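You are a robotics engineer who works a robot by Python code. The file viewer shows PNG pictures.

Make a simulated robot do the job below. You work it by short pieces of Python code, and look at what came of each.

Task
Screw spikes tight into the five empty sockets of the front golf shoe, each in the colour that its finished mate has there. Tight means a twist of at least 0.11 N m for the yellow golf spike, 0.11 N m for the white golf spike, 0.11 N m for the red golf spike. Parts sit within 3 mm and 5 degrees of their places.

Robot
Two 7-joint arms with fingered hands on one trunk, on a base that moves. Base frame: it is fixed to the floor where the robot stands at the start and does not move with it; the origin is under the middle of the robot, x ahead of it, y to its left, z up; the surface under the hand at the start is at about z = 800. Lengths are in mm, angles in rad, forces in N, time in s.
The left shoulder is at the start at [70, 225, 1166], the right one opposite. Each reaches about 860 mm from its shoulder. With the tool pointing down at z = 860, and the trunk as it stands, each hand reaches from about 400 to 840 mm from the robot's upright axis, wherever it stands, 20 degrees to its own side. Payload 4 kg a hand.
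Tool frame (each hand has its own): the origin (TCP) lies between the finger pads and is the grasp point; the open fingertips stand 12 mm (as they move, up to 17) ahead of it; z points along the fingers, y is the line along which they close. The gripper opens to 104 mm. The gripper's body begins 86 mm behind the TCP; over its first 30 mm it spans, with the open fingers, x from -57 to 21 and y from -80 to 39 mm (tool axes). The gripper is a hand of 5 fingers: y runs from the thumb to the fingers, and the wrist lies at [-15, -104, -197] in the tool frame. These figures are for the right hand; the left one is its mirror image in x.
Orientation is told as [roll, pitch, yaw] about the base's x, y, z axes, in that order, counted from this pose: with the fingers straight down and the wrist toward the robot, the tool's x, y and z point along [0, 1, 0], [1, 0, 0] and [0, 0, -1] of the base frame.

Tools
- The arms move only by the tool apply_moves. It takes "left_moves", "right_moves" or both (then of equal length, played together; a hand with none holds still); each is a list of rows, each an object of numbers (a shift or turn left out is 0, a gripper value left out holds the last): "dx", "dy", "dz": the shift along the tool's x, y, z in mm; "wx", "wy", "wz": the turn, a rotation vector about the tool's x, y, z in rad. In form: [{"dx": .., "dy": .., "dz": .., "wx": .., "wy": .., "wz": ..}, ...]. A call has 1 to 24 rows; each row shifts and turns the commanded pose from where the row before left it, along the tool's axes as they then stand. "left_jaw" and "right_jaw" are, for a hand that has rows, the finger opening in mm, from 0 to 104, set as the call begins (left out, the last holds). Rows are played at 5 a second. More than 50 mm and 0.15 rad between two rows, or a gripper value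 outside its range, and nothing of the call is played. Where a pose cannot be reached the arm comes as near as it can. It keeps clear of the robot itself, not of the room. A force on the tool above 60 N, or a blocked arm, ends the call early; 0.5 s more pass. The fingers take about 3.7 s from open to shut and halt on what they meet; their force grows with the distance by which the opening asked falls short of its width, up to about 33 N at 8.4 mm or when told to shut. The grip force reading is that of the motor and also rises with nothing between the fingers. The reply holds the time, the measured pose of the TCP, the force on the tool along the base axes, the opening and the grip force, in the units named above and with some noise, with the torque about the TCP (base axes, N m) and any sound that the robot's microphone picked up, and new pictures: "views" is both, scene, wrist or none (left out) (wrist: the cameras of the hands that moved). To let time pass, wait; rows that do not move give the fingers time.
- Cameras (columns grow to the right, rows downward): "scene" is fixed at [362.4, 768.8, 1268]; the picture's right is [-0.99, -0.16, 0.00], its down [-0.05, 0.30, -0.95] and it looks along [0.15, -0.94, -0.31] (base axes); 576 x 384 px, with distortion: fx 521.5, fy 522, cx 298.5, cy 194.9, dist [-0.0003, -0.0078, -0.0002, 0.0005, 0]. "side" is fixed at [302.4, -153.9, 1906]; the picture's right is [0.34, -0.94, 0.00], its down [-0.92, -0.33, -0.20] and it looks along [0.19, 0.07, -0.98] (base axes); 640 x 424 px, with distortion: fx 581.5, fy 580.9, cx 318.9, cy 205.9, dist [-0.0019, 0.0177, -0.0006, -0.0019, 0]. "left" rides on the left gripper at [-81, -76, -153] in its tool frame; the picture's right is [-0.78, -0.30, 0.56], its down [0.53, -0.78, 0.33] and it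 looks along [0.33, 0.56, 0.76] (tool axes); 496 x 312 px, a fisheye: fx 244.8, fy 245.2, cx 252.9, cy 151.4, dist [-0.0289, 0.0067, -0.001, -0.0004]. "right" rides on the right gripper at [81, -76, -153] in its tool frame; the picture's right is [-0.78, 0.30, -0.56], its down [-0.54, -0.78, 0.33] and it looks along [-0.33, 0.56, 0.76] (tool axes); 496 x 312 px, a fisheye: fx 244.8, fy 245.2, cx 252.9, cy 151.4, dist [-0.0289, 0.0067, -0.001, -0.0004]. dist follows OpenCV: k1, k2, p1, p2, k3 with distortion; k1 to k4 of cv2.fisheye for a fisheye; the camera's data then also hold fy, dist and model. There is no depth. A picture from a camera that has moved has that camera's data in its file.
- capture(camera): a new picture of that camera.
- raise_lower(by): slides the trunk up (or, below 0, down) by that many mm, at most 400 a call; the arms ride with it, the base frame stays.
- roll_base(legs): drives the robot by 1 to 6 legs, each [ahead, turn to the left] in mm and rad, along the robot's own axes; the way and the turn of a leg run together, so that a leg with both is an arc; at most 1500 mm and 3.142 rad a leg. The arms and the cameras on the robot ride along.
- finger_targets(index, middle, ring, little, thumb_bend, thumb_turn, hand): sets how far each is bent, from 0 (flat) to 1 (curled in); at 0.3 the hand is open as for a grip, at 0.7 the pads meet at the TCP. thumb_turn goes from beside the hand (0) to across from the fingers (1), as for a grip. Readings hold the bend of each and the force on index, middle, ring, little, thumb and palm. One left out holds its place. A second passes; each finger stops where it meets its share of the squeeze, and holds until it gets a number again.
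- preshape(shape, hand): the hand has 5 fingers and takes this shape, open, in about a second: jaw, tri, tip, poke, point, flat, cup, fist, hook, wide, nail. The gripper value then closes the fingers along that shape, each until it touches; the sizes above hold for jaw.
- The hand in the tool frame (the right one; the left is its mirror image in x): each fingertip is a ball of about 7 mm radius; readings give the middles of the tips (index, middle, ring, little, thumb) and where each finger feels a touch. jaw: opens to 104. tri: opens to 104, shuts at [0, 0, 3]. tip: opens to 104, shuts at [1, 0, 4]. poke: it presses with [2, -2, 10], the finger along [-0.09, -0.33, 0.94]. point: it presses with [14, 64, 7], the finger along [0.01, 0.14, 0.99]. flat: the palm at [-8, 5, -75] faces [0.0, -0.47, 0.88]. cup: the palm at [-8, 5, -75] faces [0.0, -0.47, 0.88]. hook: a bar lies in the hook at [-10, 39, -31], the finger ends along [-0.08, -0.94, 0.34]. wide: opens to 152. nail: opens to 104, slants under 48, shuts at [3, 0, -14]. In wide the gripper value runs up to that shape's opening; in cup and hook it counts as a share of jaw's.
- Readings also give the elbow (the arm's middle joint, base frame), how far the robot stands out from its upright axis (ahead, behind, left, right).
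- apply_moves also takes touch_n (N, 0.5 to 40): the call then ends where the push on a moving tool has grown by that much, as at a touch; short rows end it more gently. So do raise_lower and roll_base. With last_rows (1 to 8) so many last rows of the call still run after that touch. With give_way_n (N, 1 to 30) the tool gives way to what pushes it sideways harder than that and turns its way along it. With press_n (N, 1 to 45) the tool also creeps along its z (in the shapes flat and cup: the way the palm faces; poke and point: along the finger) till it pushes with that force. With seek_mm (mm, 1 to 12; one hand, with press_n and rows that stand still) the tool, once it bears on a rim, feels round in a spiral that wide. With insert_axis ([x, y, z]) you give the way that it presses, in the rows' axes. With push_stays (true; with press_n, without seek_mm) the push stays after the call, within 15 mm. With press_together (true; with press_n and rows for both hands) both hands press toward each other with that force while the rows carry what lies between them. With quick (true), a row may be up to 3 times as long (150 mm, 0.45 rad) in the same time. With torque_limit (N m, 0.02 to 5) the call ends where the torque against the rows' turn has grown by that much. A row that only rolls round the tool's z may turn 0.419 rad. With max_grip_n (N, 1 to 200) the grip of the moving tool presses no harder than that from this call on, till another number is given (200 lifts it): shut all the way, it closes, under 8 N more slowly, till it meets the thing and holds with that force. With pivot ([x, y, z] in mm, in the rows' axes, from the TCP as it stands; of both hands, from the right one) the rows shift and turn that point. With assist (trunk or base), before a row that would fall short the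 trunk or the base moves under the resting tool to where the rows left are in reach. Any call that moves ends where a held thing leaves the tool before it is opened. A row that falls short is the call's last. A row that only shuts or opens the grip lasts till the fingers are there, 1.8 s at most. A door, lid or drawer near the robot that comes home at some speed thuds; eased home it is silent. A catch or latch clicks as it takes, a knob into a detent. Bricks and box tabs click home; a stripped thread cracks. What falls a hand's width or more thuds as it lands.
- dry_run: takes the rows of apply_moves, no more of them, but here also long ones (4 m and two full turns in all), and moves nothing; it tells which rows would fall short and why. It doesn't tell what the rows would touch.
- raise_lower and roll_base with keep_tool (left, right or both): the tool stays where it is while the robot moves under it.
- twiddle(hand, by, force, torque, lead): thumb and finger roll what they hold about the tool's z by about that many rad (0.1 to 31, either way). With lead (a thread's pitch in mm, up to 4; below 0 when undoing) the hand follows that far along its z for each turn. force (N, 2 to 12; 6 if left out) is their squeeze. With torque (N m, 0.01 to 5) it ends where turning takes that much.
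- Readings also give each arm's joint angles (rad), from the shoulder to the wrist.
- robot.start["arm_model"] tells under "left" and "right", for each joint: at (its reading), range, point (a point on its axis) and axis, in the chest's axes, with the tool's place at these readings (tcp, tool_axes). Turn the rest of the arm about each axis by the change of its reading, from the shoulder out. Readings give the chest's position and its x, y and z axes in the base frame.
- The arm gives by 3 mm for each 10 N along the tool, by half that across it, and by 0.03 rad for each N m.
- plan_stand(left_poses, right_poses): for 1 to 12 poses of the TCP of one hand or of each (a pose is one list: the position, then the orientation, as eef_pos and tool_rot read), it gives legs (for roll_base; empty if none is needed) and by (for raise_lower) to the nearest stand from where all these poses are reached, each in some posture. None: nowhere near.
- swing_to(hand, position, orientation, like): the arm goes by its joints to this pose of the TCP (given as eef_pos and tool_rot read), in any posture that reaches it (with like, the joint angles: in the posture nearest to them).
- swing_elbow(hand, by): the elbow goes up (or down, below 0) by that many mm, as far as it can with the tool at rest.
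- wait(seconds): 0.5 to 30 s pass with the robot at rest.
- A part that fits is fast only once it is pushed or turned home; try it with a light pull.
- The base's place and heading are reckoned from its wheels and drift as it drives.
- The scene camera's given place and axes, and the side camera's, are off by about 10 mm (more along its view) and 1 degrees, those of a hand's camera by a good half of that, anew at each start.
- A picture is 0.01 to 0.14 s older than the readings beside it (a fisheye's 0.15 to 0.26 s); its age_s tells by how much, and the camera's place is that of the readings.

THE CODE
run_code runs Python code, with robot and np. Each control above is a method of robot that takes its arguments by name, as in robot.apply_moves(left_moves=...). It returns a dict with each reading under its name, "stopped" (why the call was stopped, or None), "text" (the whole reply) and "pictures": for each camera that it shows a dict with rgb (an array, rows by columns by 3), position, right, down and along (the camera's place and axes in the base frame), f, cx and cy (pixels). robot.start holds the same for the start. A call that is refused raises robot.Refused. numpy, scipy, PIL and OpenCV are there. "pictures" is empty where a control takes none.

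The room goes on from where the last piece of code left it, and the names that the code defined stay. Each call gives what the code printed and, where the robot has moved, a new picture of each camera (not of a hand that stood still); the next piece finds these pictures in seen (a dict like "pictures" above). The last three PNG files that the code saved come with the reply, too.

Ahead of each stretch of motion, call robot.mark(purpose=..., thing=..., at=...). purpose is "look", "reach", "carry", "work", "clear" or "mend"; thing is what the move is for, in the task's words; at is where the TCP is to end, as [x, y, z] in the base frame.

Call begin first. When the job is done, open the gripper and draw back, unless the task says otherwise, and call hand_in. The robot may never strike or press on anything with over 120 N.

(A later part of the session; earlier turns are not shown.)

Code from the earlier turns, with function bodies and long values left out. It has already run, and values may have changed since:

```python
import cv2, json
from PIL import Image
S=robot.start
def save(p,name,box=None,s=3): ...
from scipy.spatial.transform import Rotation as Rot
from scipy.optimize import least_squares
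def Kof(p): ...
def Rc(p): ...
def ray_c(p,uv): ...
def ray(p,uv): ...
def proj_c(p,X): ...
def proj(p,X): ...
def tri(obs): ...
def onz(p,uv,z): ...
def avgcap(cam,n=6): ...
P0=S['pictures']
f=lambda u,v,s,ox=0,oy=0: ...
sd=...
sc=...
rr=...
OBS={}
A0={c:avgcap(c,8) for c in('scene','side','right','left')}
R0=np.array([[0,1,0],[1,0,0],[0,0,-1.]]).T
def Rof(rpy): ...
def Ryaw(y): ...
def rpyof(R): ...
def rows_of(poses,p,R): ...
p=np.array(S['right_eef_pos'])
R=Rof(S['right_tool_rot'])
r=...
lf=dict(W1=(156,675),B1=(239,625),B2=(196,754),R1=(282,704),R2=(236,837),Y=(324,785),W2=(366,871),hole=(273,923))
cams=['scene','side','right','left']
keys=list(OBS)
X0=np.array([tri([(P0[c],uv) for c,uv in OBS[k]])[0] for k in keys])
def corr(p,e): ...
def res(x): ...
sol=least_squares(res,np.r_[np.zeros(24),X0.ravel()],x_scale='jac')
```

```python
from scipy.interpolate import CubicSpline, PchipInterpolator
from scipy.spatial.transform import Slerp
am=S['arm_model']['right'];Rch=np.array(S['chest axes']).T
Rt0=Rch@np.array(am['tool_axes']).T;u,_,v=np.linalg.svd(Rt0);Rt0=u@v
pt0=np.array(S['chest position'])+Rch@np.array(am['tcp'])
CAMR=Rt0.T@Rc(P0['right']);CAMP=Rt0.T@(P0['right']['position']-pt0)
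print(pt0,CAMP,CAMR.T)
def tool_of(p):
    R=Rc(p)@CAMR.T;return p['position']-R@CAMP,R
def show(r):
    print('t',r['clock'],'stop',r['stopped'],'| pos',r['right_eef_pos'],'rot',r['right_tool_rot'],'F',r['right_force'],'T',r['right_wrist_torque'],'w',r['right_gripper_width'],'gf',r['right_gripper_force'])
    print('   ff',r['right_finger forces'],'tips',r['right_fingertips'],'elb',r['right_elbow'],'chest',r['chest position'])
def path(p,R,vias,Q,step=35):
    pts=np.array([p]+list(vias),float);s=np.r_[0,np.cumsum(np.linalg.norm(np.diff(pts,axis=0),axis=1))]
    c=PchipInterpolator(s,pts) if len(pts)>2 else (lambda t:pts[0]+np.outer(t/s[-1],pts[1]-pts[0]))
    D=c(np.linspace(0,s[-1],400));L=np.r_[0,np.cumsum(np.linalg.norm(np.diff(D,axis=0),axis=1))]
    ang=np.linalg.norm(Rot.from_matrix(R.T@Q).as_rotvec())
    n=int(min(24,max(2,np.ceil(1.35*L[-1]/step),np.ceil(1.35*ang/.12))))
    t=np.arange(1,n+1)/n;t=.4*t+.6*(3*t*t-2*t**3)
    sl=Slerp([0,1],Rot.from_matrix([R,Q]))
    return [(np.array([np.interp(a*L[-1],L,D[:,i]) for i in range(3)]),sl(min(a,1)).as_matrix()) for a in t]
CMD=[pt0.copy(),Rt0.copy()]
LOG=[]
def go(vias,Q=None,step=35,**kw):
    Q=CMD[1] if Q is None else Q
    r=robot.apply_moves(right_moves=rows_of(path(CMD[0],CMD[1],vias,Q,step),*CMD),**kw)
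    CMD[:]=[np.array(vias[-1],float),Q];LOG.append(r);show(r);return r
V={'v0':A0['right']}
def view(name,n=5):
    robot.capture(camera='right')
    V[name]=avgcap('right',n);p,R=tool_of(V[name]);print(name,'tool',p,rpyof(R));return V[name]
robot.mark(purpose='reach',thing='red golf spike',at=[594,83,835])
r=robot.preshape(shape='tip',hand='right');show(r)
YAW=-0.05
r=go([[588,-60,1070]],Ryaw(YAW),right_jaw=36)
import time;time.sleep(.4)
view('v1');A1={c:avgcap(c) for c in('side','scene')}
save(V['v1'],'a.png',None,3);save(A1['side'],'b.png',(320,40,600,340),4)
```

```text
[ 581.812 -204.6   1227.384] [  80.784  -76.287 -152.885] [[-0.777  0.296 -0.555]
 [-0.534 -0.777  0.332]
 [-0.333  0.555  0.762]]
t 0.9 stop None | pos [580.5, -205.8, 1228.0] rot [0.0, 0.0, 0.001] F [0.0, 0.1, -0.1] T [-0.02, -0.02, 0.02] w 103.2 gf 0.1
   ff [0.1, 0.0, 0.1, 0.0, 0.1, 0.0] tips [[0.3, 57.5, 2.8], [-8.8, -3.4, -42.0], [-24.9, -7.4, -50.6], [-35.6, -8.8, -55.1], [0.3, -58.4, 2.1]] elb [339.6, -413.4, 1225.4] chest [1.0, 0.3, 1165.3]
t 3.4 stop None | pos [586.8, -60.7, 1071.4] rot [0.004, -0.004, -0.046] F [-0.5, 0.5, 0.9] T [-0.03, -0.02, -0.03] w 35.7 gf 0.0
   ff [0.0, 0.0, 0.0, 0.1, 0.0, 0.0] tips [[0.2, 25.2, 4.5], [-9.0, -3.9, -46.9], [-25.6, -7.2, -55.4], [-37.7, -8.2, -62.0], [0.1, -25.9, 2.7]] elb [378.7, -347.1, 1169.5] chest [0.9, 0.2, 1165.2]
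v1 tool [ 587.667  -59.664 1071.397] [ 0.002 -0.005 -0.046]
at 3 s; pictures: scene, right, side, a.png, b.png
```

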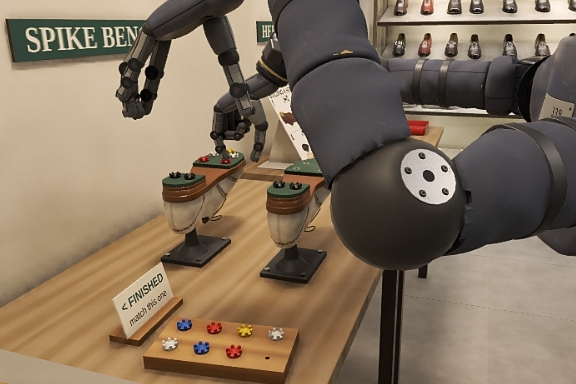

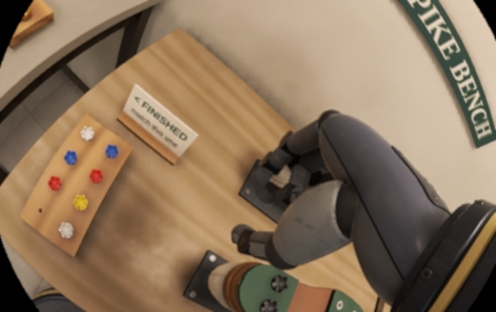

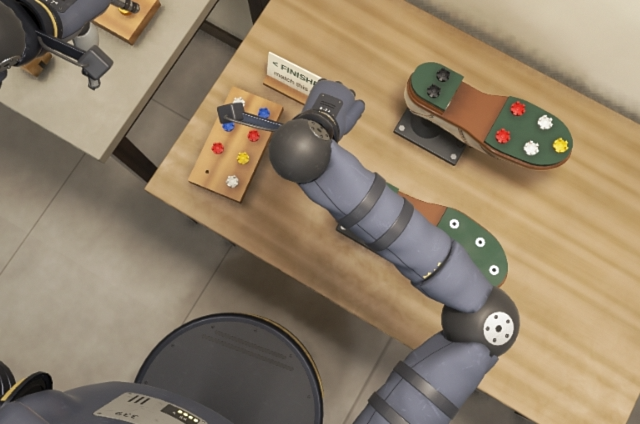

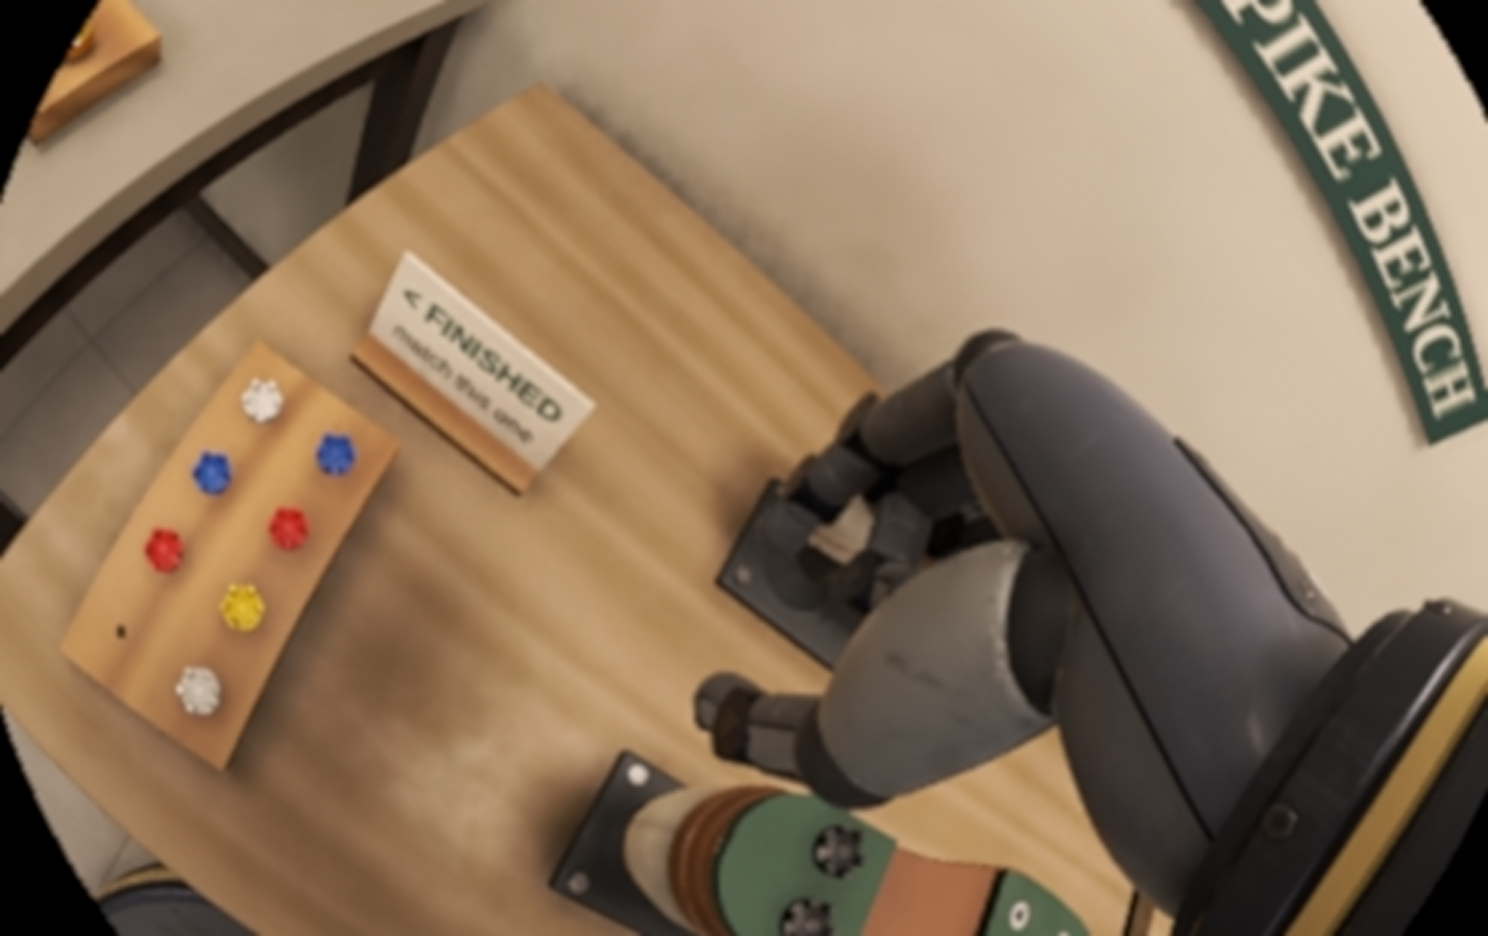

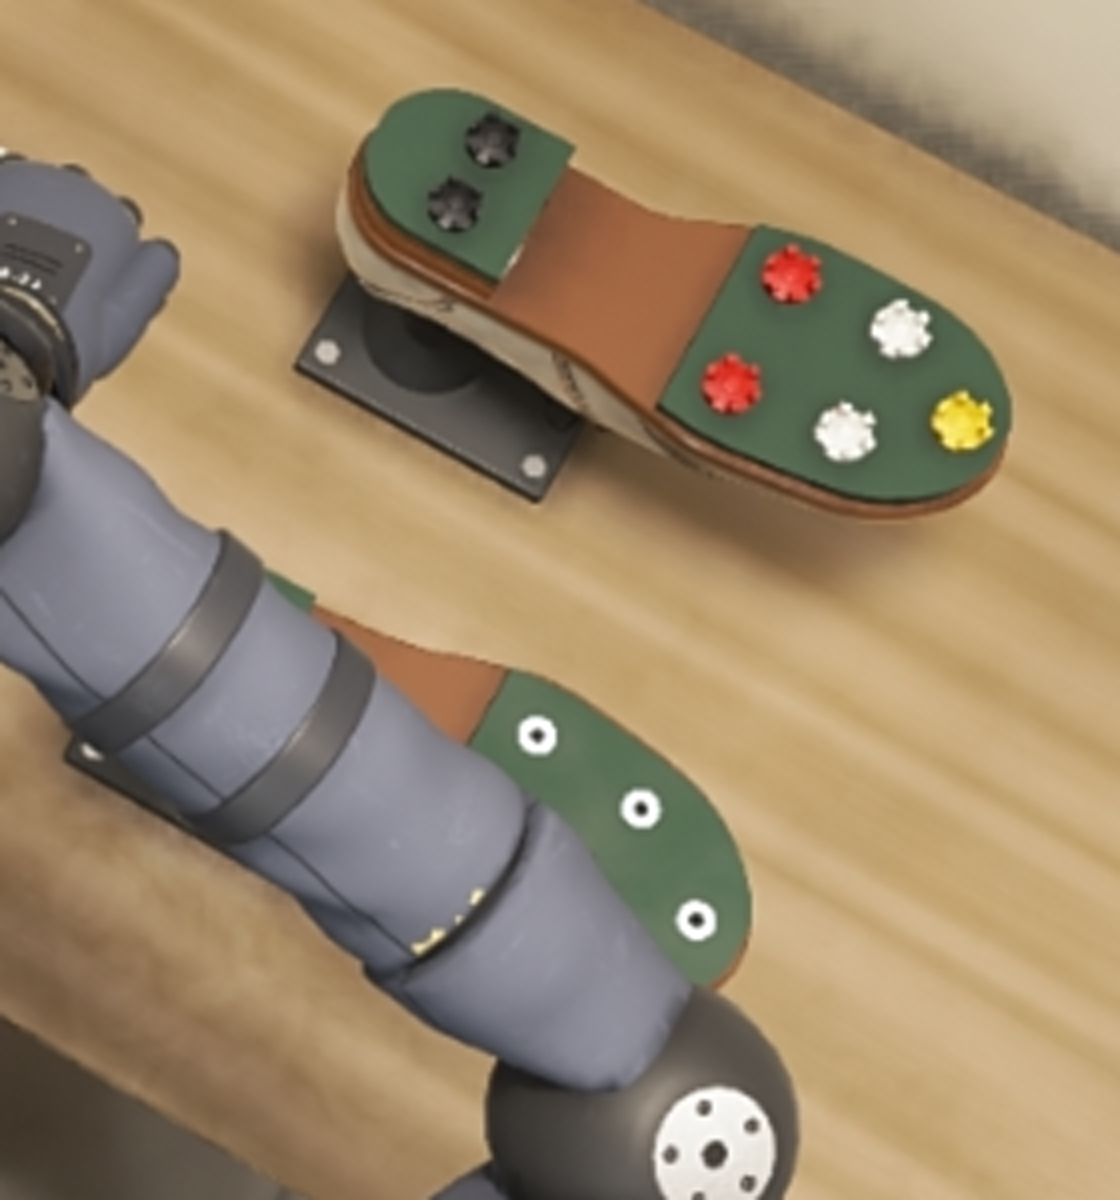

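```python
r=go([[593,55,950],[594,83,872]])
time.sleep(.4)
view('v2');A2={c:avgcap(c) for c in('side','scene','left')}
save(V['v2'],'a.png',None,3);save(A2['side'],'b.png',(320,40,600,340),4);save(A2['scene'],'c.png',(140,240,310,384),7)
```

```text
t 5.7 stop None | pos [593.9, 84.0, 872.3] rot [-0.001, -0.001, -0.049] F [0.6, 0.7, -0.4] T [-0.04, 0.01, -0.02] w 35.7 gf 0.1
   ff [0.1, 0.0, 0.0, 0.1, 0.1, 0.0] tips [[0.2, 25.2, 4.5], [-9.0, -3.9, -46.9], [-25.6, -7.2, -55.4], [-37.7, -8.2, -62.0], [0.1, -25.9, 2.7]] elb [390.2, -219.6, 1074.6] chest [1.1, 0.4, 1165.3]
v2 tool [594.218  83.442 871.111] [-0.001 -0.    -0.046]
at 6 s; pictures: scene, right, side, a.png, b.png, c.png
```

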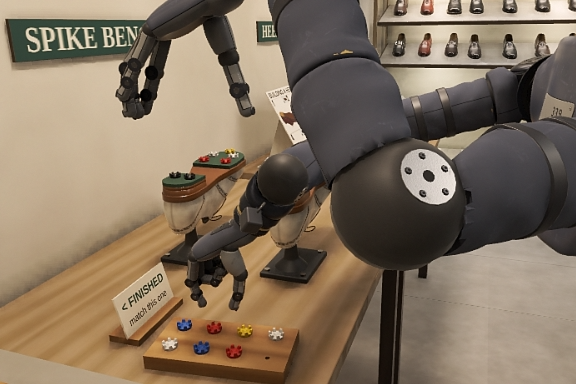

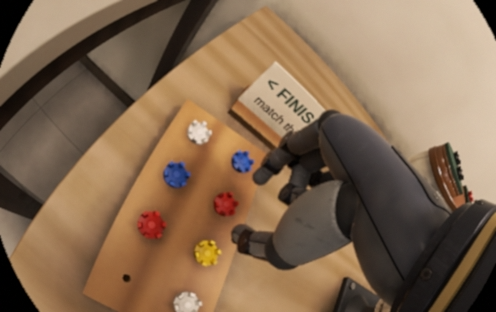

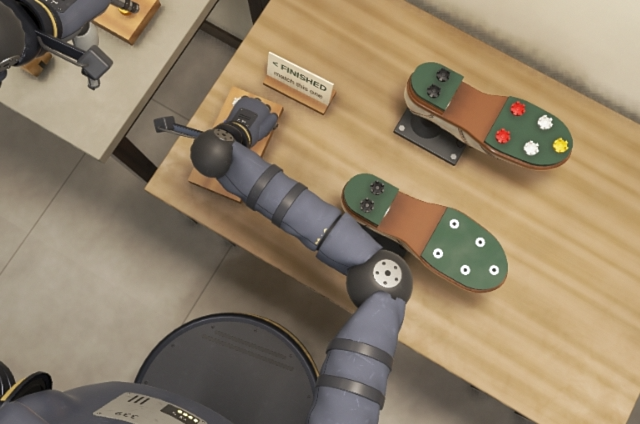

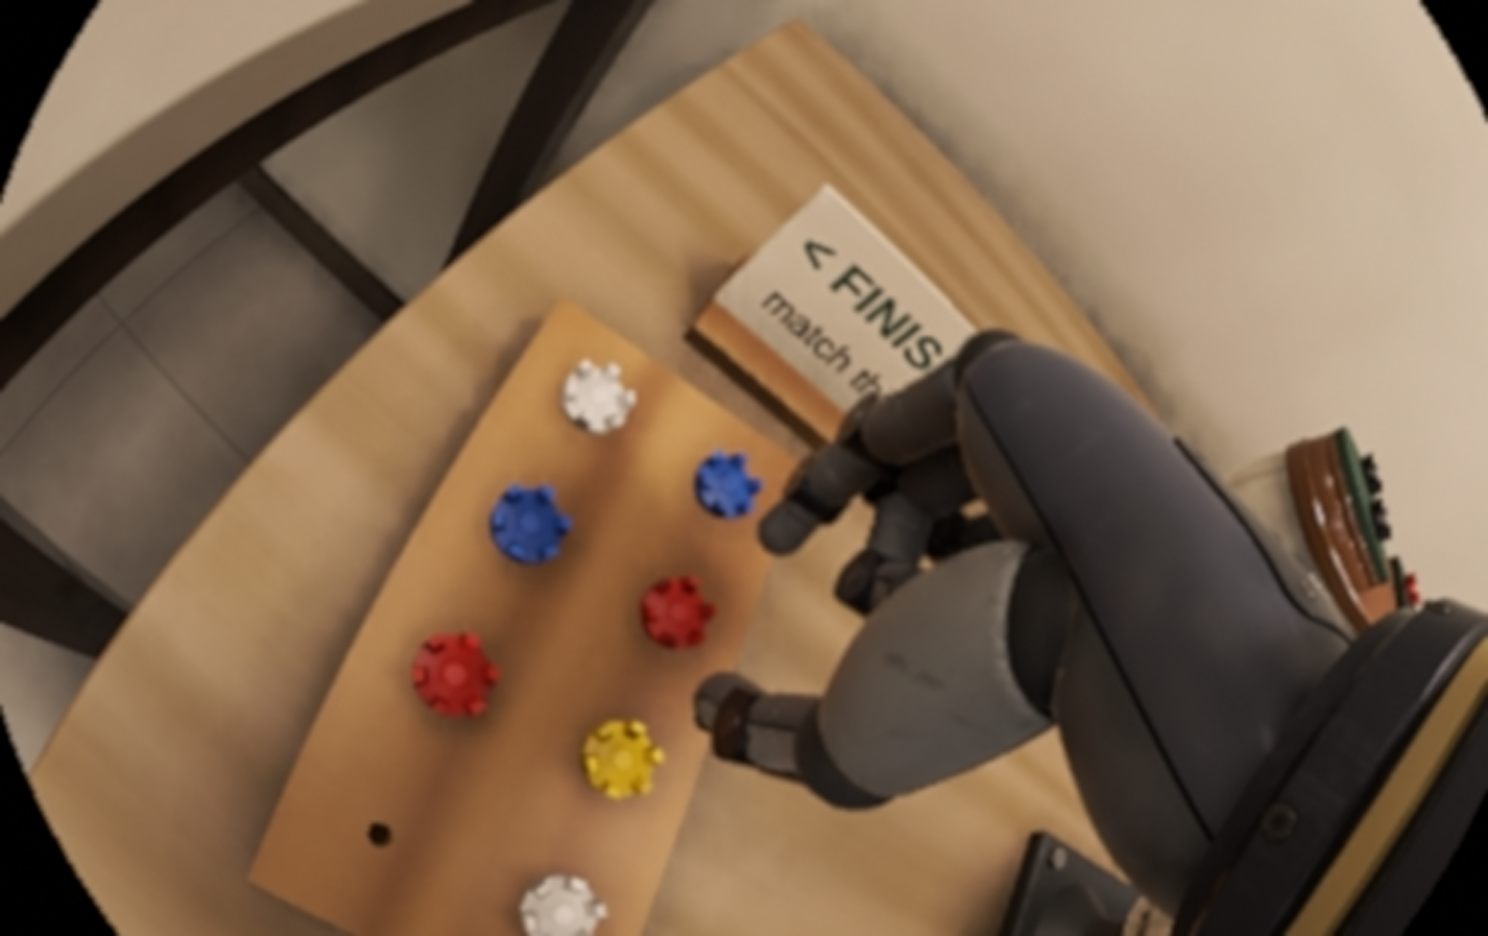

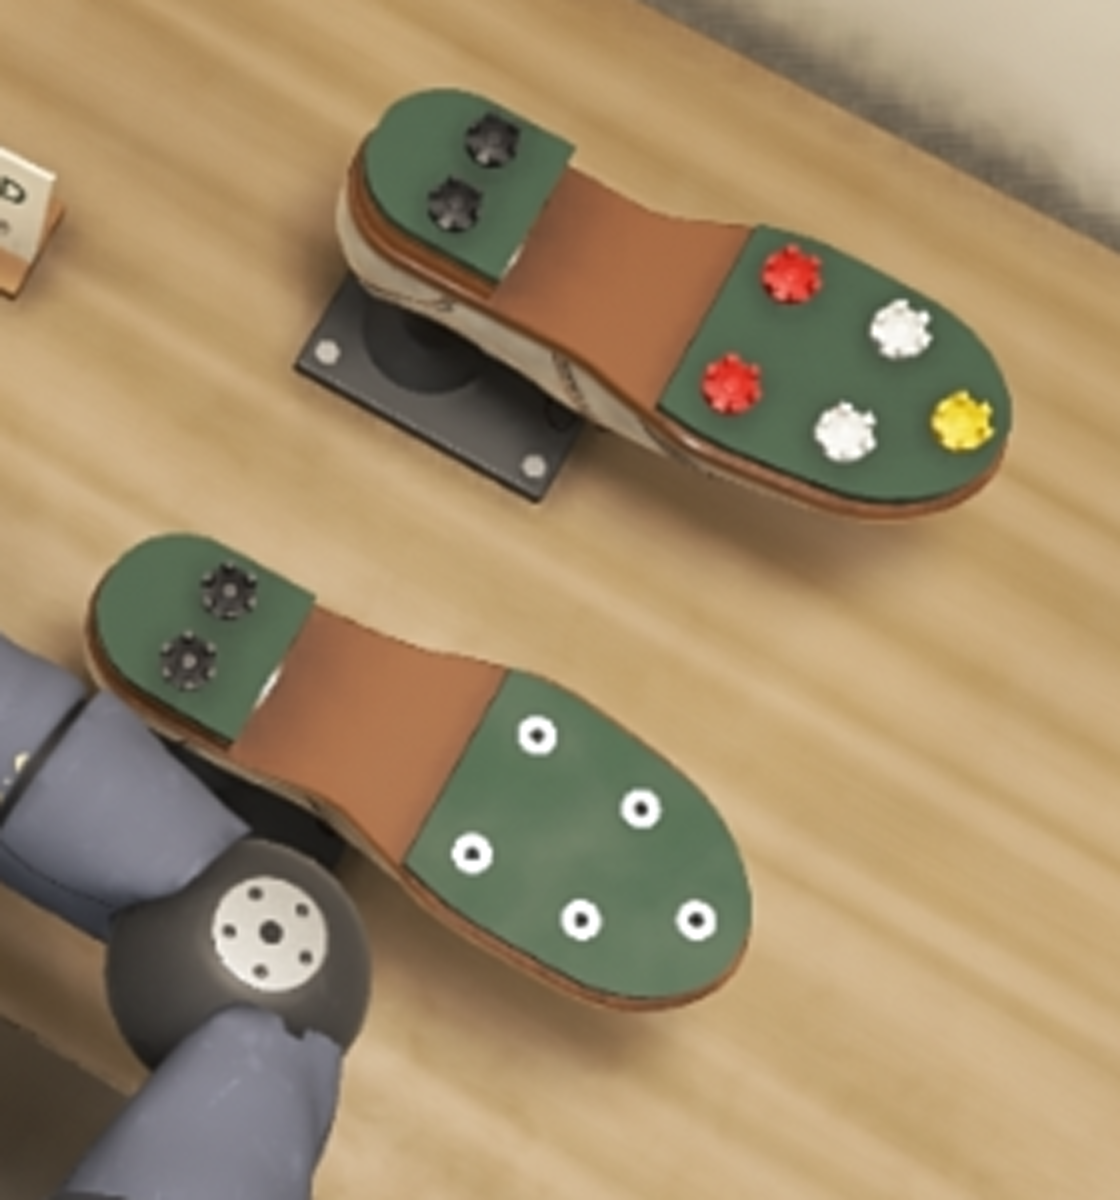

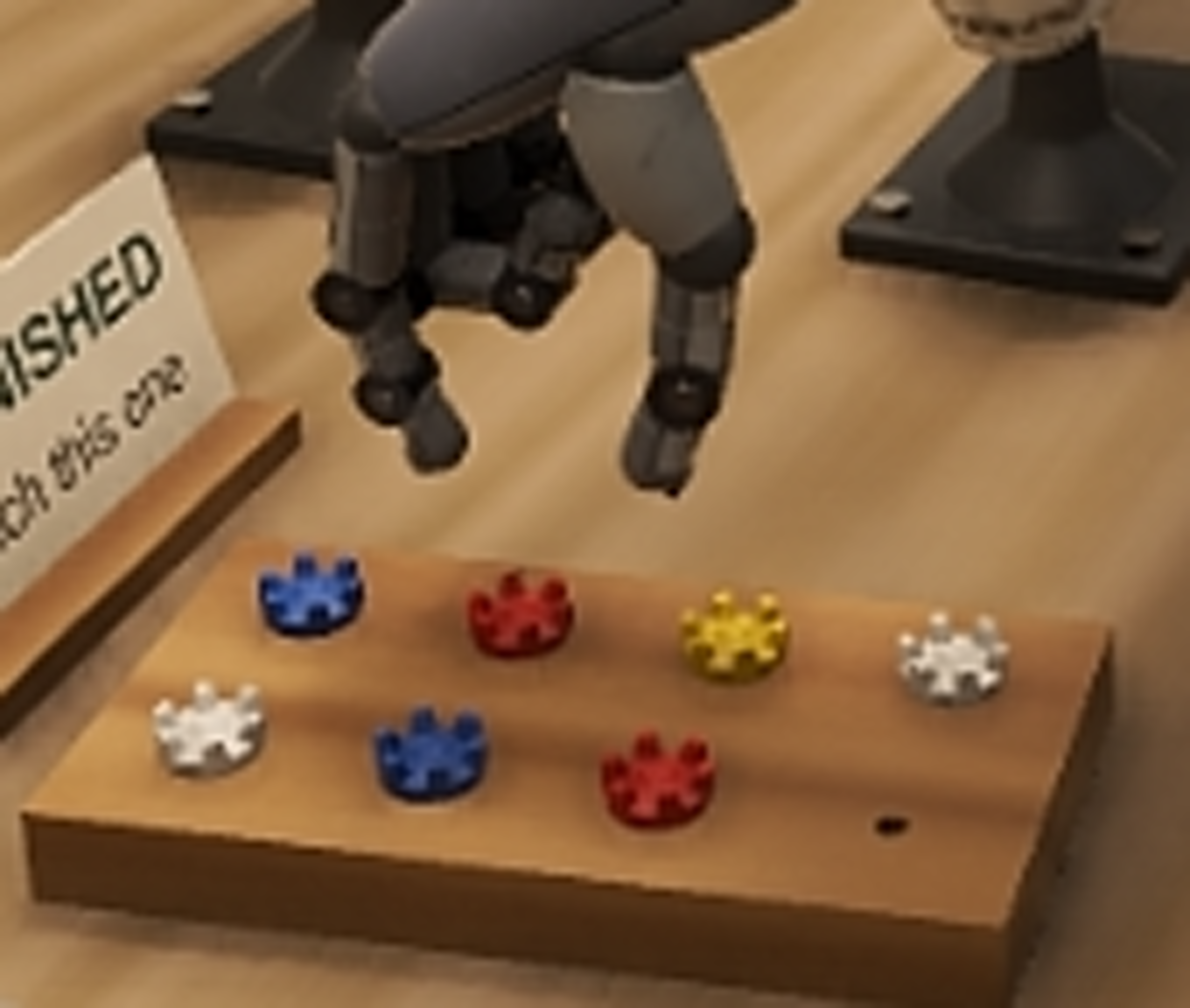

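```python
def over(p,name,box,s,pts=(),circ=(),gain=1.0):
    im=p['rgb'][box[1]:box[3],box[0]:box[2]]
    im=(255*(im/255.)**(1/gain)).astype(np.uint8)
    im=cv2.resize(im,None,fx=s,fy=s,interpolation=cv2.INTER_CUBIC)
    T=lambda uv:(np.array(uv)-box[:2]+.5)*s-.5
    for uv in pts: cv2.drawMarker(im,tuple(T(uv).round().astype(int).tolist()),(0,255,255),cv2.MARKER_CROSS,10,1)
    for c in circ: cv2.polylines(im,[T(c).round().astype(np.int32)],True,(0,255,0),1)
    if name: Image.fromarray(im).save(name)
    return im
def ball(p,X,r):
    d=X-p['position'];d/=np.linalg.norm(d);a=np.cross(d,[0.1,0.2,1]);a/=np.linalg.norm(a);b=np.cross(d,a);t=np.linspace(0,6.283,40)[:,None]
    return proj(p,X+r*(np.cos(t)*a+np.sin(t)*b))
def ring(p,X,r,R=np.eye(3)):
    t=np.linspace(0,6.283,40);return proj(p,np.array(X)+r*np.c_[np.cos(t),np.sin(t),0*t]@R.T)
pt,Rt=tool_of(V['v2']);tips=np.array(r['right_fingertips'])[[0,4]]@Rt.T+pt
over(V['v2'],'a.png',(180,140,310,275),9,circ=[ball(V['v2'],t,7) for t in tips],gain=1.6)
over(A2['scene'],'b.png',(180,280,260,345),14,circ=[ball(A2['scene'],t,7) for t in tips],gain=1.6)
over(A2['left'],'c.png',(340,120,470,260),8,circ=[ball(A2['left'],t,7) for t in tips],gain=1.6)
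```

```text
at 6 s; pictures: a.png, b.png, c.png
```

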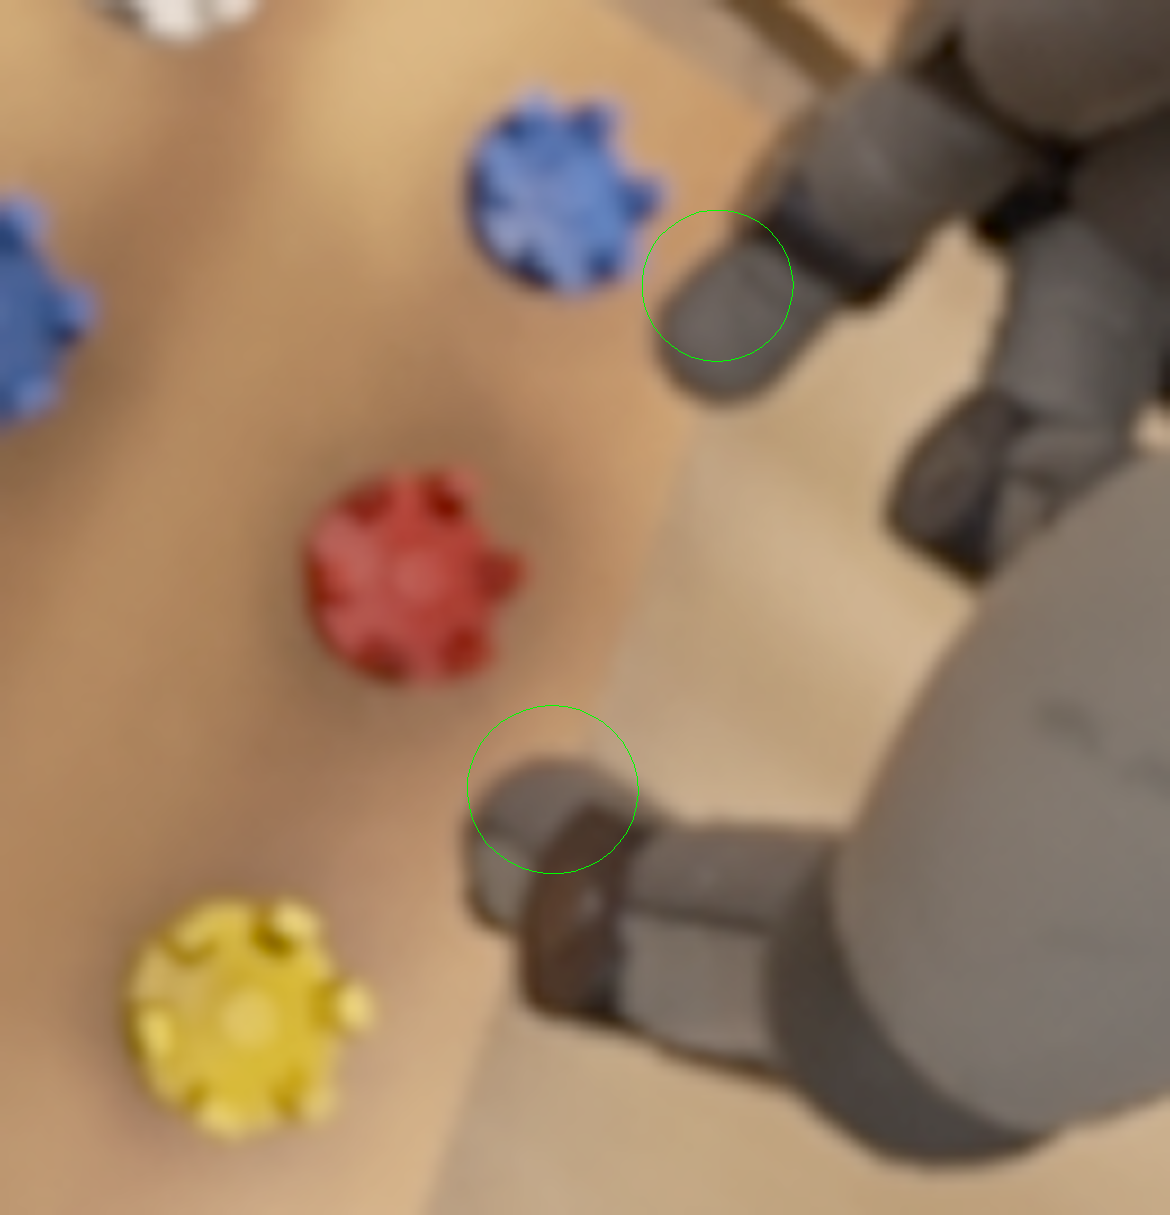

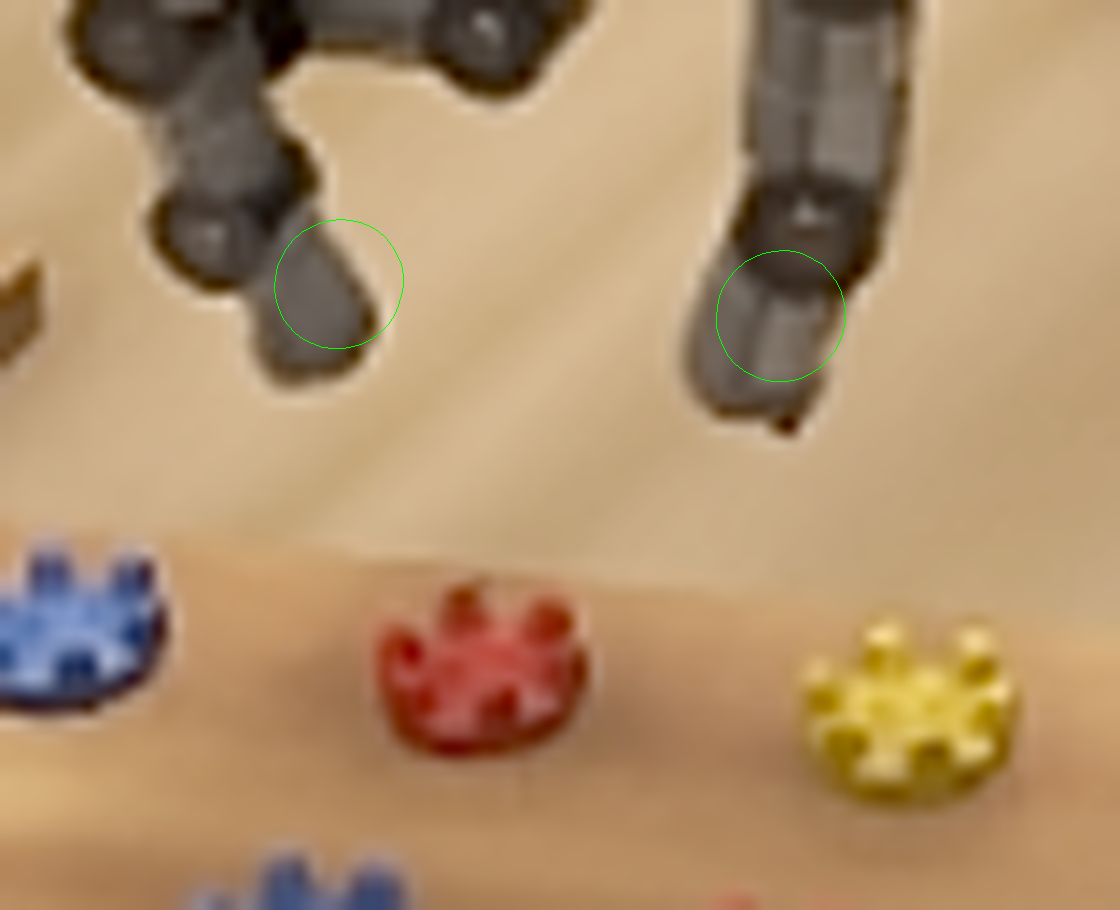

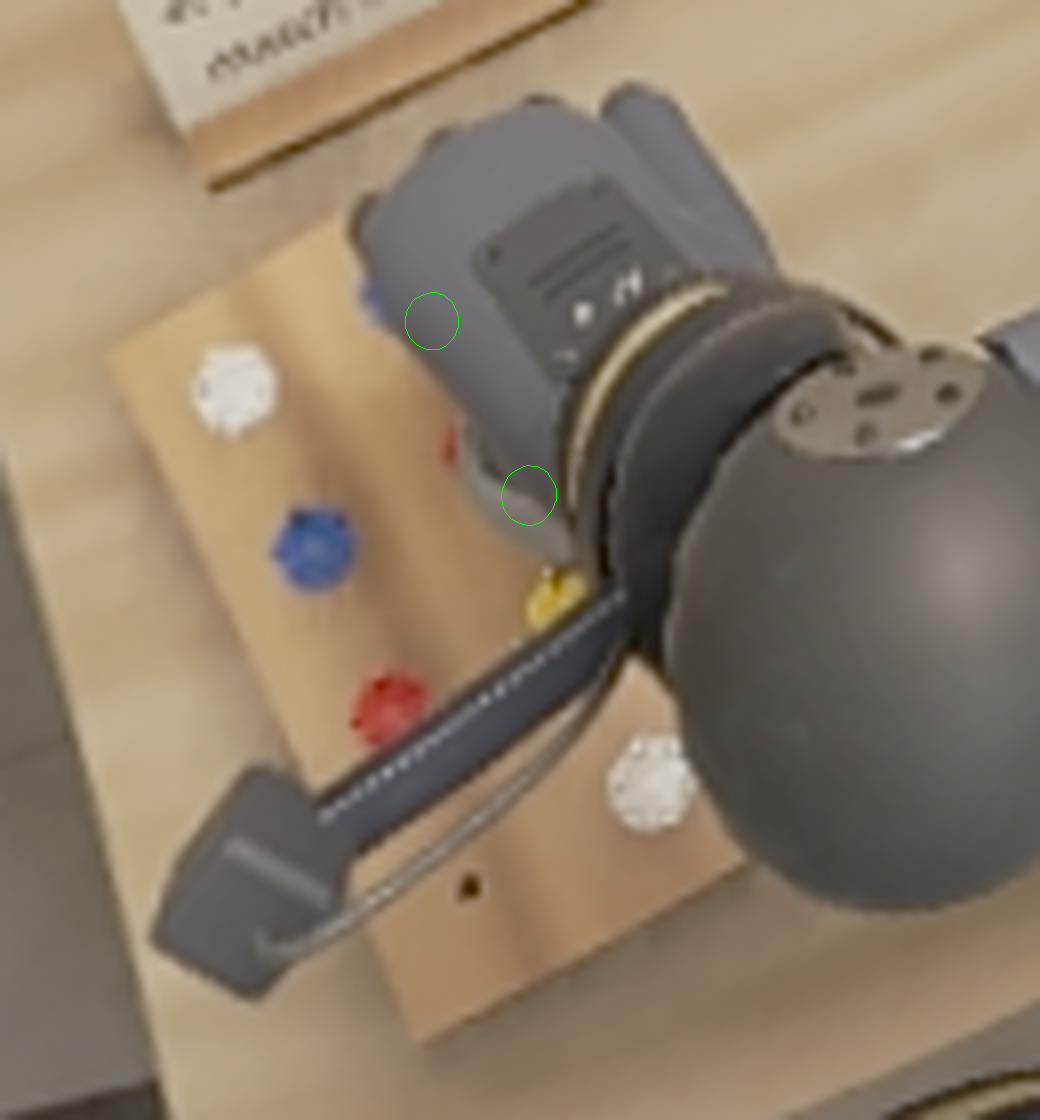

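```python
from scipy import ndimage as ndi
def mask_of(p,uv,kind,rad,s=6):
    u,v=np.round(uv).astype(int);h=int(rad*1.6+3);H,W=p['rgb'].shape[:2]
    if u-rad<1 or v-rad<1 or u+rad>W-2 or v+rad>H-2: return None
    x0,y0,x1,y1=max(u-h,0),max(v-h,0),min(u+h+1,W),min(v+h+1,H)
    im=cv2.resize(p['rgb'][y0:y1,x0:x1].astype(np.float32),None,fx=s,fy=s,interpolation=cv2.INTER_CUBIC).clip(1,255)
    R_,G,B=im.transpose(2,0,1)
    F={'R':(R_-1.35*G)/(R_+40),'B':(B-.5*R_)/(B+60),'W':B/R_,'Y':(G-.4*R_-.8*B)/(R_+40),'h':-R_,'s':R_+B,'w':R_+B,'K':-(G-.7*R_)}[kind]
    yy,xx=np.mgrid[:F.shape[0],:F.shape[1]];U=(xx+.5)/s-.5+x0;Vv=(yy+.5)/s-.5+y0
    c=np.array(uv,float)
    for it in range(3):
        d=np.hypot(U-c[0],Vv-c[1])
        fg=np.percentile(F[d<rad*.8],75 if kind in'sh' else 50);bg=np.median(F[(d>rad*1.25)&(d<rad*1.6+1)])
        m=(F>(fg+bg)/2)&(d<rad*1.6+1);m=ndi.binary_fill_holes(m);l,n=ndi.label(m)
        if n==0:return None
        m=l==1+np.argmax(ndi.sum(m&(d<rad),l,range(1,n+1)));c=np.array([U[m].mean(),Vv[m].mean()])
    return c,np.sqrt(m.sum()/np.pi)/s
def kindof(k):
    if k=='hole':return 'h',3.3
    if k[0]=='s':return 's',7.5
    if k[0]=='m':return {'W':'w'}.get(k[1],k[1]),11
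    return k[0],11
XW=dict(zip(keys,sol.x[24:].reshape(-1,3)));E=dict(zip(cams,sol.x[:24].reshape(4,6)))
for k,uv in(('sWn',(581,919)),('sY',(696,919))): XW[k]=onz(corr(A2['side'],E['side']),f(*uv,4,320,40),989.5)
OB=[]
def addobs(p,cam,ks,tag,verbose=True):
    for k in ks:
        q=corr(p,E[cam]);uv=proj(q,XW[k])[0];kind,rr_=kindof(k);rad=rr_*p['f']/np.linalg.norm(XW[k]-q['position'])
        m=mask_of(p,uv,kind,max(rad,2.0))
        if m is not None: m=mask_of(p,m[0],kind,max(rad,1.5))
        if m is None: print(tag,k,'none');continue
        if verbose:print(tag,k,m[0],m[0]-uv,round(m[1]/rad,2))
        OB.append((tag,cam,p,k,m[0]))
TR=['W1','B1','B2','R1','R2','Y','W2','hole'];SO=['sRn','sRf','sWn','sWf','sY'];MA=['mRf','mRn','mWf','mWn']
addobs(A0['side'],'side',TR,'side');addobs(A2['side'],'side',SO+MA+['Kf','Kn'],'side')
addobs(A0['scene'],'scene',TR+['mRf','mRn'],'scene');addobs(A0['left'],'left',TR,'left')
for k,uv in(('sRf',(1276,255)),('sWf',(1361,208)),('Kf',(1118,402)),('Kn',(1268,414))): OB.append(('scene','scene',A0['scene'],k,np.array(f(*uv,9,155,140))))
addobs(V['v0'],'right',TR+['sRn','sRf','sWf','mRf','mRn','mWf','Kf','Kn'],'v0');addobs(V['v1'],'right',TR+['Kf','sRf'],'v1');addobs(V['v2'],'right',TR,'v2')
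TIPOB=[('right',V['v2'],tips[0],f(726,338,9,180,140)),('right',V['v2'],tips[1],f(553,835,9,180,140)),('scene',A2['scene'],tips[0],f(313,325,14,180,280)),('scene',A2['scene'],tips[1],f(747,357,14,180,280))]
PRI=[]
def BA(verbose=True):
    ks=sorted({o[3] for o in OB});tags=sorted({o[0] for o in OB if o[1]=='right'})
    grp={}
    for o in OB: grp.setdefault(o[0],[]).append(o)
    def un(x): return dict(zip(cams,x[:24].reshape(4,6))),dict(zip(ks,x[24:24+3*len(ks)].reshape(-1,3))),dict(zip(tags,x[24+3*len(ks):].reshape(-1,6)))
    def res(x,pr=False):
        E_,X,D=un(x);out=[]
        for t,os_ in grp.items():
            q=corr(os_[0][2],E_[os_[0][1]]+D.get(t,0));e=proj(q,[X[o[3]] for o in os_])-np.array([o[4] for o in os_]);out+=list(e.ravel()/.25)
            if pr:print(t,'rms',np.sqrt((e**2).mean()).round(2),[(o[3],ee) for o,ee in zip(os_,e) if np.abs(ee).max()>.6],D.get(t,''))
        for c,p,Xk,uv in TIPOB:
            e=proj(corr(p,E_[c]),Xk)[0]-uv;out+=list(e/.7)
            if pr:print('tip',c,e)
        for c,s in zip(cams,(1,1,.55,.55)): out+=list(E_[c]/(s*np.array([6,6,10,.01,.01,.01])))
        for t in tags: out+=list(D[t]/np.array([.4,.4,.4,.001,.001,.001]))
        for g in(TR[:7],SO):
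            z=np.array([X[k][2] for k in g]);out+=list((z-z.mean())/.2)
        for k,i,val,sg in PRI: out.append((X[k][i]-val)/sg)
        return np.array(out)
    x0=np.r_[np.ravel([E[c] for c in cams]),np.ravel([XW[k] for k in ks]),np.zeros(6*len(tags))]
    so=least_squares(res,x0,x_scale='jac',loss='soft_l1',f_scale=2,max_nfev=30)
    E_,X,D=un(so.x);E.update(E_);XW.update(X)
    if verbose:
        res(so.x,True)
        for c in cams:print(c,E[c])
        for k in TR+SO+['Kf','mRn']:print(k,XW[k])
BA()
```

```text
side W1 [238.262 102.695] [ 0.046 -0.099] 1.06
side B1 [263.397 112.799] [-0.292 -0.384] 1.06
side B2 [227.776 124.975] [-0.225 -0.21 ] 1.07
side R1 [253.209 135.432] [ 0.002 -0.124] 1.03
side R2 [217.419 147.906] [0.127 0.095] 1.03
side Y [242.495 157.893] [ 0.055 -0.173] 1.01
side W2 [231.906 181.007] [ 0.141 -0.282] 1.07
side hole [206.783 171.278] [-0.035 -0.058] 0.98
side sRn [437.582 252.884] [-0.22   0.317] 1.07
side sRf [453.857 223.361] [ 0.146 -0.043] 1.04
side sWn [464.819 269.482] [-0.056  0.107] 1.06
side sWf [479.774 241.712] [ 0.206 -0.2  ] 1.05
side sY [493.622 269.616] [-0.003  0.241] 1.07
side mRf [517.339 108.516] [-0.334  0.151] 1.19
side mRn [502.332 135.908] [-0.245  0.117] 1.2
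side mWf [544.725 122.007] [-0.196  0.307] 1.12
side mWn [530.95  147.747] [-0.306  0.201] 1.11
side Kf [376.63  187.862] [-0.446  0.408] 0.99
side Kn [366.455 205.051] [-0.323 -0.221] 0.96
scene W1 [169.306 343.365] [-0.174 -0.433] 0.91
scene B1 [183.806 324.201] [-0.327 -0.665] 0.93
scene B2 [201.068 347.018] [-0.104 -0.631] 0.97
scene R1 [213.837 327.91 ] [-0.162 -0.034] 1.0
scene R2 [233.523 351.504] [-0.056  0.092] 1.02
scene Y [244.372 331.046] [-0.035  0.435] 0.96
scene W2 [275.864 333.275] [ 0.192 -0.741] 0.88
scene hole [266.916 357.517] [0.058 0.089] 0.76
scene mRf [203.582 158.772] [ 0.105 -0.055] 0.86
scene mRn [225.365 160.346] [-0.008  0.029] 0.89
left W1 [368.684 168.193] [ 0.26  -0.196] 1.06
left B1 [389.366 155.809] [-0.049 -0.163] 1.05
left B2 [378.598 188.046] [-0.067  0.005] 1.05
left R1 [400.154 175.402] [-0.042 -0.078] 1.02
left R2 [388.603 208.871] [0.035 0.044] 1.01
left Y [410.717 195.928] [ 0.029 -0.079] 1.0
left W2 [421.056 217.45 ] [0.177 0.037] 1.08
left hole [398.098 230.469] [-0.057  0.106] 0.92
v0 W1 [ 50.375 123.349] [ 0.075 -0.045] 1.05
v0 B1 [ 65.09  136.477] [-0.095 -0.446] 1.05
v0 B2 [ 37.33 139.38] [-0.319 -0.09 ] 1.02
v0 R1 [ 52.434 153.324] [ 0.062 -0.074] 1.0
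v0 R2 [ 25.186 156.396] [0.007 0.161] 1.01
v0 Y [ 39.816 170.591] [-0.009  0.069] 1.03
v0 W2 [ 28.108 188.602] [-0.009 -0.016] 1.1
v0 hole [ 13.656 174.34 ] [-0.199  0.187] 1.04
v0 sRn [196.877 304.755] [-0.068  0.27 ] 1.03
v0 sRf [212.402 278.603] [ 0.049 -0.126] 1.03
v0 sWf [232.73  293.986] [ 0.145 -0.389] 1.02
v0 mRf [267.511 182.868] [ 0.073 -0.071] 1.1
v0 mRn [256.271 203.77 ] [0.005 0.01 ] 1.12
v0 mWf [283.844 196.962] [-0.059  0.284] 0.98
v0 Kf [143.732 238.029] [0.345 0.356] 0.98
v0 Kn [131.803 254.729] [0.386 0.104] 0.98
v1 W1 [ 86.945 133.137] [-0.329 -1.916] 1.06
v1 B1 [111.456 150.867] [-0.548 -2.216] 1.06
v1 B2 [ 70.275 157.066] [-0.77  -1.887] 1.04
v1 R1 [ 95.812 175.731] [-0.498 -1.918] 1.01
v1 R2 [ 54.366 183.036] [-0.691 -1.438] 1.01
v1 Y [ 80.318 202.027] [-0.587 -1.733] 1.02
v1 W2 [ 65.895 229.762] [-0.854 -1.528] 1.12
v1 hole [ 39.947 210.199] [-0.892 -1.36 ] 0.9
v1 Kf [278.709 283.224] [-2.295 -1.525] 1.01
v1 sRf none
v2 W1 [198.598 132.01 ] [-2.624 -0.158] 1.0
v2 B1 [242.095 161.092] [-3.523 -1.565] 0.99
v2 B2 [175.895 174.154] [-2.484 -1.371] 1.04
v2 R1 [224.957 203.897] [-3.97  -2.023] 0.99
v2 R2 [151.294 224.649] [-1.757 -2.248] 1.01
v2 Y [206.135 252.337] [-3.964 -3.367] 1.0
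v2 W2 none
v2 hole [126.083 277.731] [-2.186 -3.827] 0.91
side rms 0.09 [] 
scene rms 0.21 [('R2', array([ 0.129, -0.673])), ('W2', array([-0.093,  0.745]))] 
left rms 0.07 [] 
v0 rms 0.09 [] [ 0.08  -0.255 -0.109  0.001 -0.     0.001]
v1 rms 0.17 [] [-0.188  0.713  0.7   -0.001  0.    -0.001]
v2 rms 0.11 [] [ 0.302 -0.468 -0.476  0.001  0.     0.   ]
tip right [-1.163 -0.183]
tip right [0.321 0.324]
tip scene [-0.454 -0.333]
tip scene [-0.323 -0.667]
scene [  1.974  -1.275 -13.668   0.005   0.006   0.009]
side [  1.283   0.837 -10.367  -0.004   0.003  -0.004]
right [-2.146 -4.421 -1.925  0.003  0.011 -0.002]
left [-3.418 -1.881  1.27   0.003 -0.006 -0.002]
W1 [653.722 137.652 825.172]
B1 [651.209  83.297 825.19 ]
B2 [603.333 139.98  825.205]
R1 [600.598  85.742 824.975]
R2 [552.994 141.982 824.959]
Y [550.55   88.31  825.117]
W2 [499.955  90.396 825.367]
hole [502.704 144.754 820.3  ]
sRn [ 473.079 -300.231  985.664]
sRf [ 528.107 -310.495  985.663]
sWn [ 462.61  -349.569  985.669]
sWf [ 513.728 -359.101  985.68 ]
sY [ 478.16  -393.11   985.669]
Kf [ 541.22  -173.629  988.199]
mRn [ 696.976 -342.267  989.785]
at 6 s; pictures: none, as the robot has not moved
```

```python
def play(poses,**kw):
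    r=robot.apply_moves(right_moves=rows_of(poses,*CMD),**kw)
    CMD[:]=[np.array(poses[-1][0],float),poses[-1][1]];LOG.append(r);show(r);return r
def extra(r):
    ks=('clock','left_','right_','trunk','robot x','stands','chest')
    print('   >>',[l for l in r['text'].split('\n') if not l.startswith(ks)],{k:v for k,v in r.items() if k not in S})
Q=Ryaw(YAW)
robot.mark(purpose='reach',thing='red golf spike',at=[600.7,85.2,832])
poses=[([596,83.7,867],Q),([598.5,84.5,862],Q),([600,85,857],Q)]+[([600.7,85.2,z],Q) for z in(852,847,842,838,836,834.5,833.5,832.5,831.5,830.5,829.5)]
r=play(poses,right_jaw=32,touch_n=2);extra(r)
time.sleep(.3)
view('v3',3);sc3=avgcap('scene',3)
over(V['v3'],'a.png',(190,140,320,275),8,gain=1.6);over(sc3,'b.png',(180,290,260,355),14,gain=1.6)
```

```text
t 8.8 stop stopped in row 13 (right hand): the force on the tool changed by as much as was asked; the commanded pose now lies on the row's line, as far along as the tool got | pos [598.8, 85.3, 834.8] rot [0.001, -0.003, -0.049] F [0.6, 0.4, 0.5] T [0.03, -0.03, -0.01] w 33.2 gf 0.0
   ff [0.4, 0.1, 0.0, 0.0, 0.0, 0.0] tips [[-0.6, 23.6, 4.0], [-9.0, -3.9, -46.9], [-25.6, -7.2, -55.4], [-36.1, -8.0, -62.0], [-0.1, -24.1, 2.3]] elb [382.6, -214.2, 1059.3] chest [0.9, 0.4, 1165.2]
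   >> ["right joints allow a turn about the tool's z of: [0.873, -0.873]", "stopped in row 13 (right hand): the force on the tool changed by as much as was asked; the commanded pose now lies on the row's line, as far along as the tool got"] {'right_touch': [[3.4, 24.9, 12.0], None, None, None, None], "right joints allow a turn about the tool's z of": [0.873, -0.873], 'stopped in row 13 (right hand)': "the force on the tool changed by as much as was asked; the commanded pose now lies on the row's line, as far along as the tool got"}
v3 tool [600.294  85.304 834.009] [-0.    -0.002 -0.046]
at 9 s; pictures: scene, right, side, a.png, b.png
```

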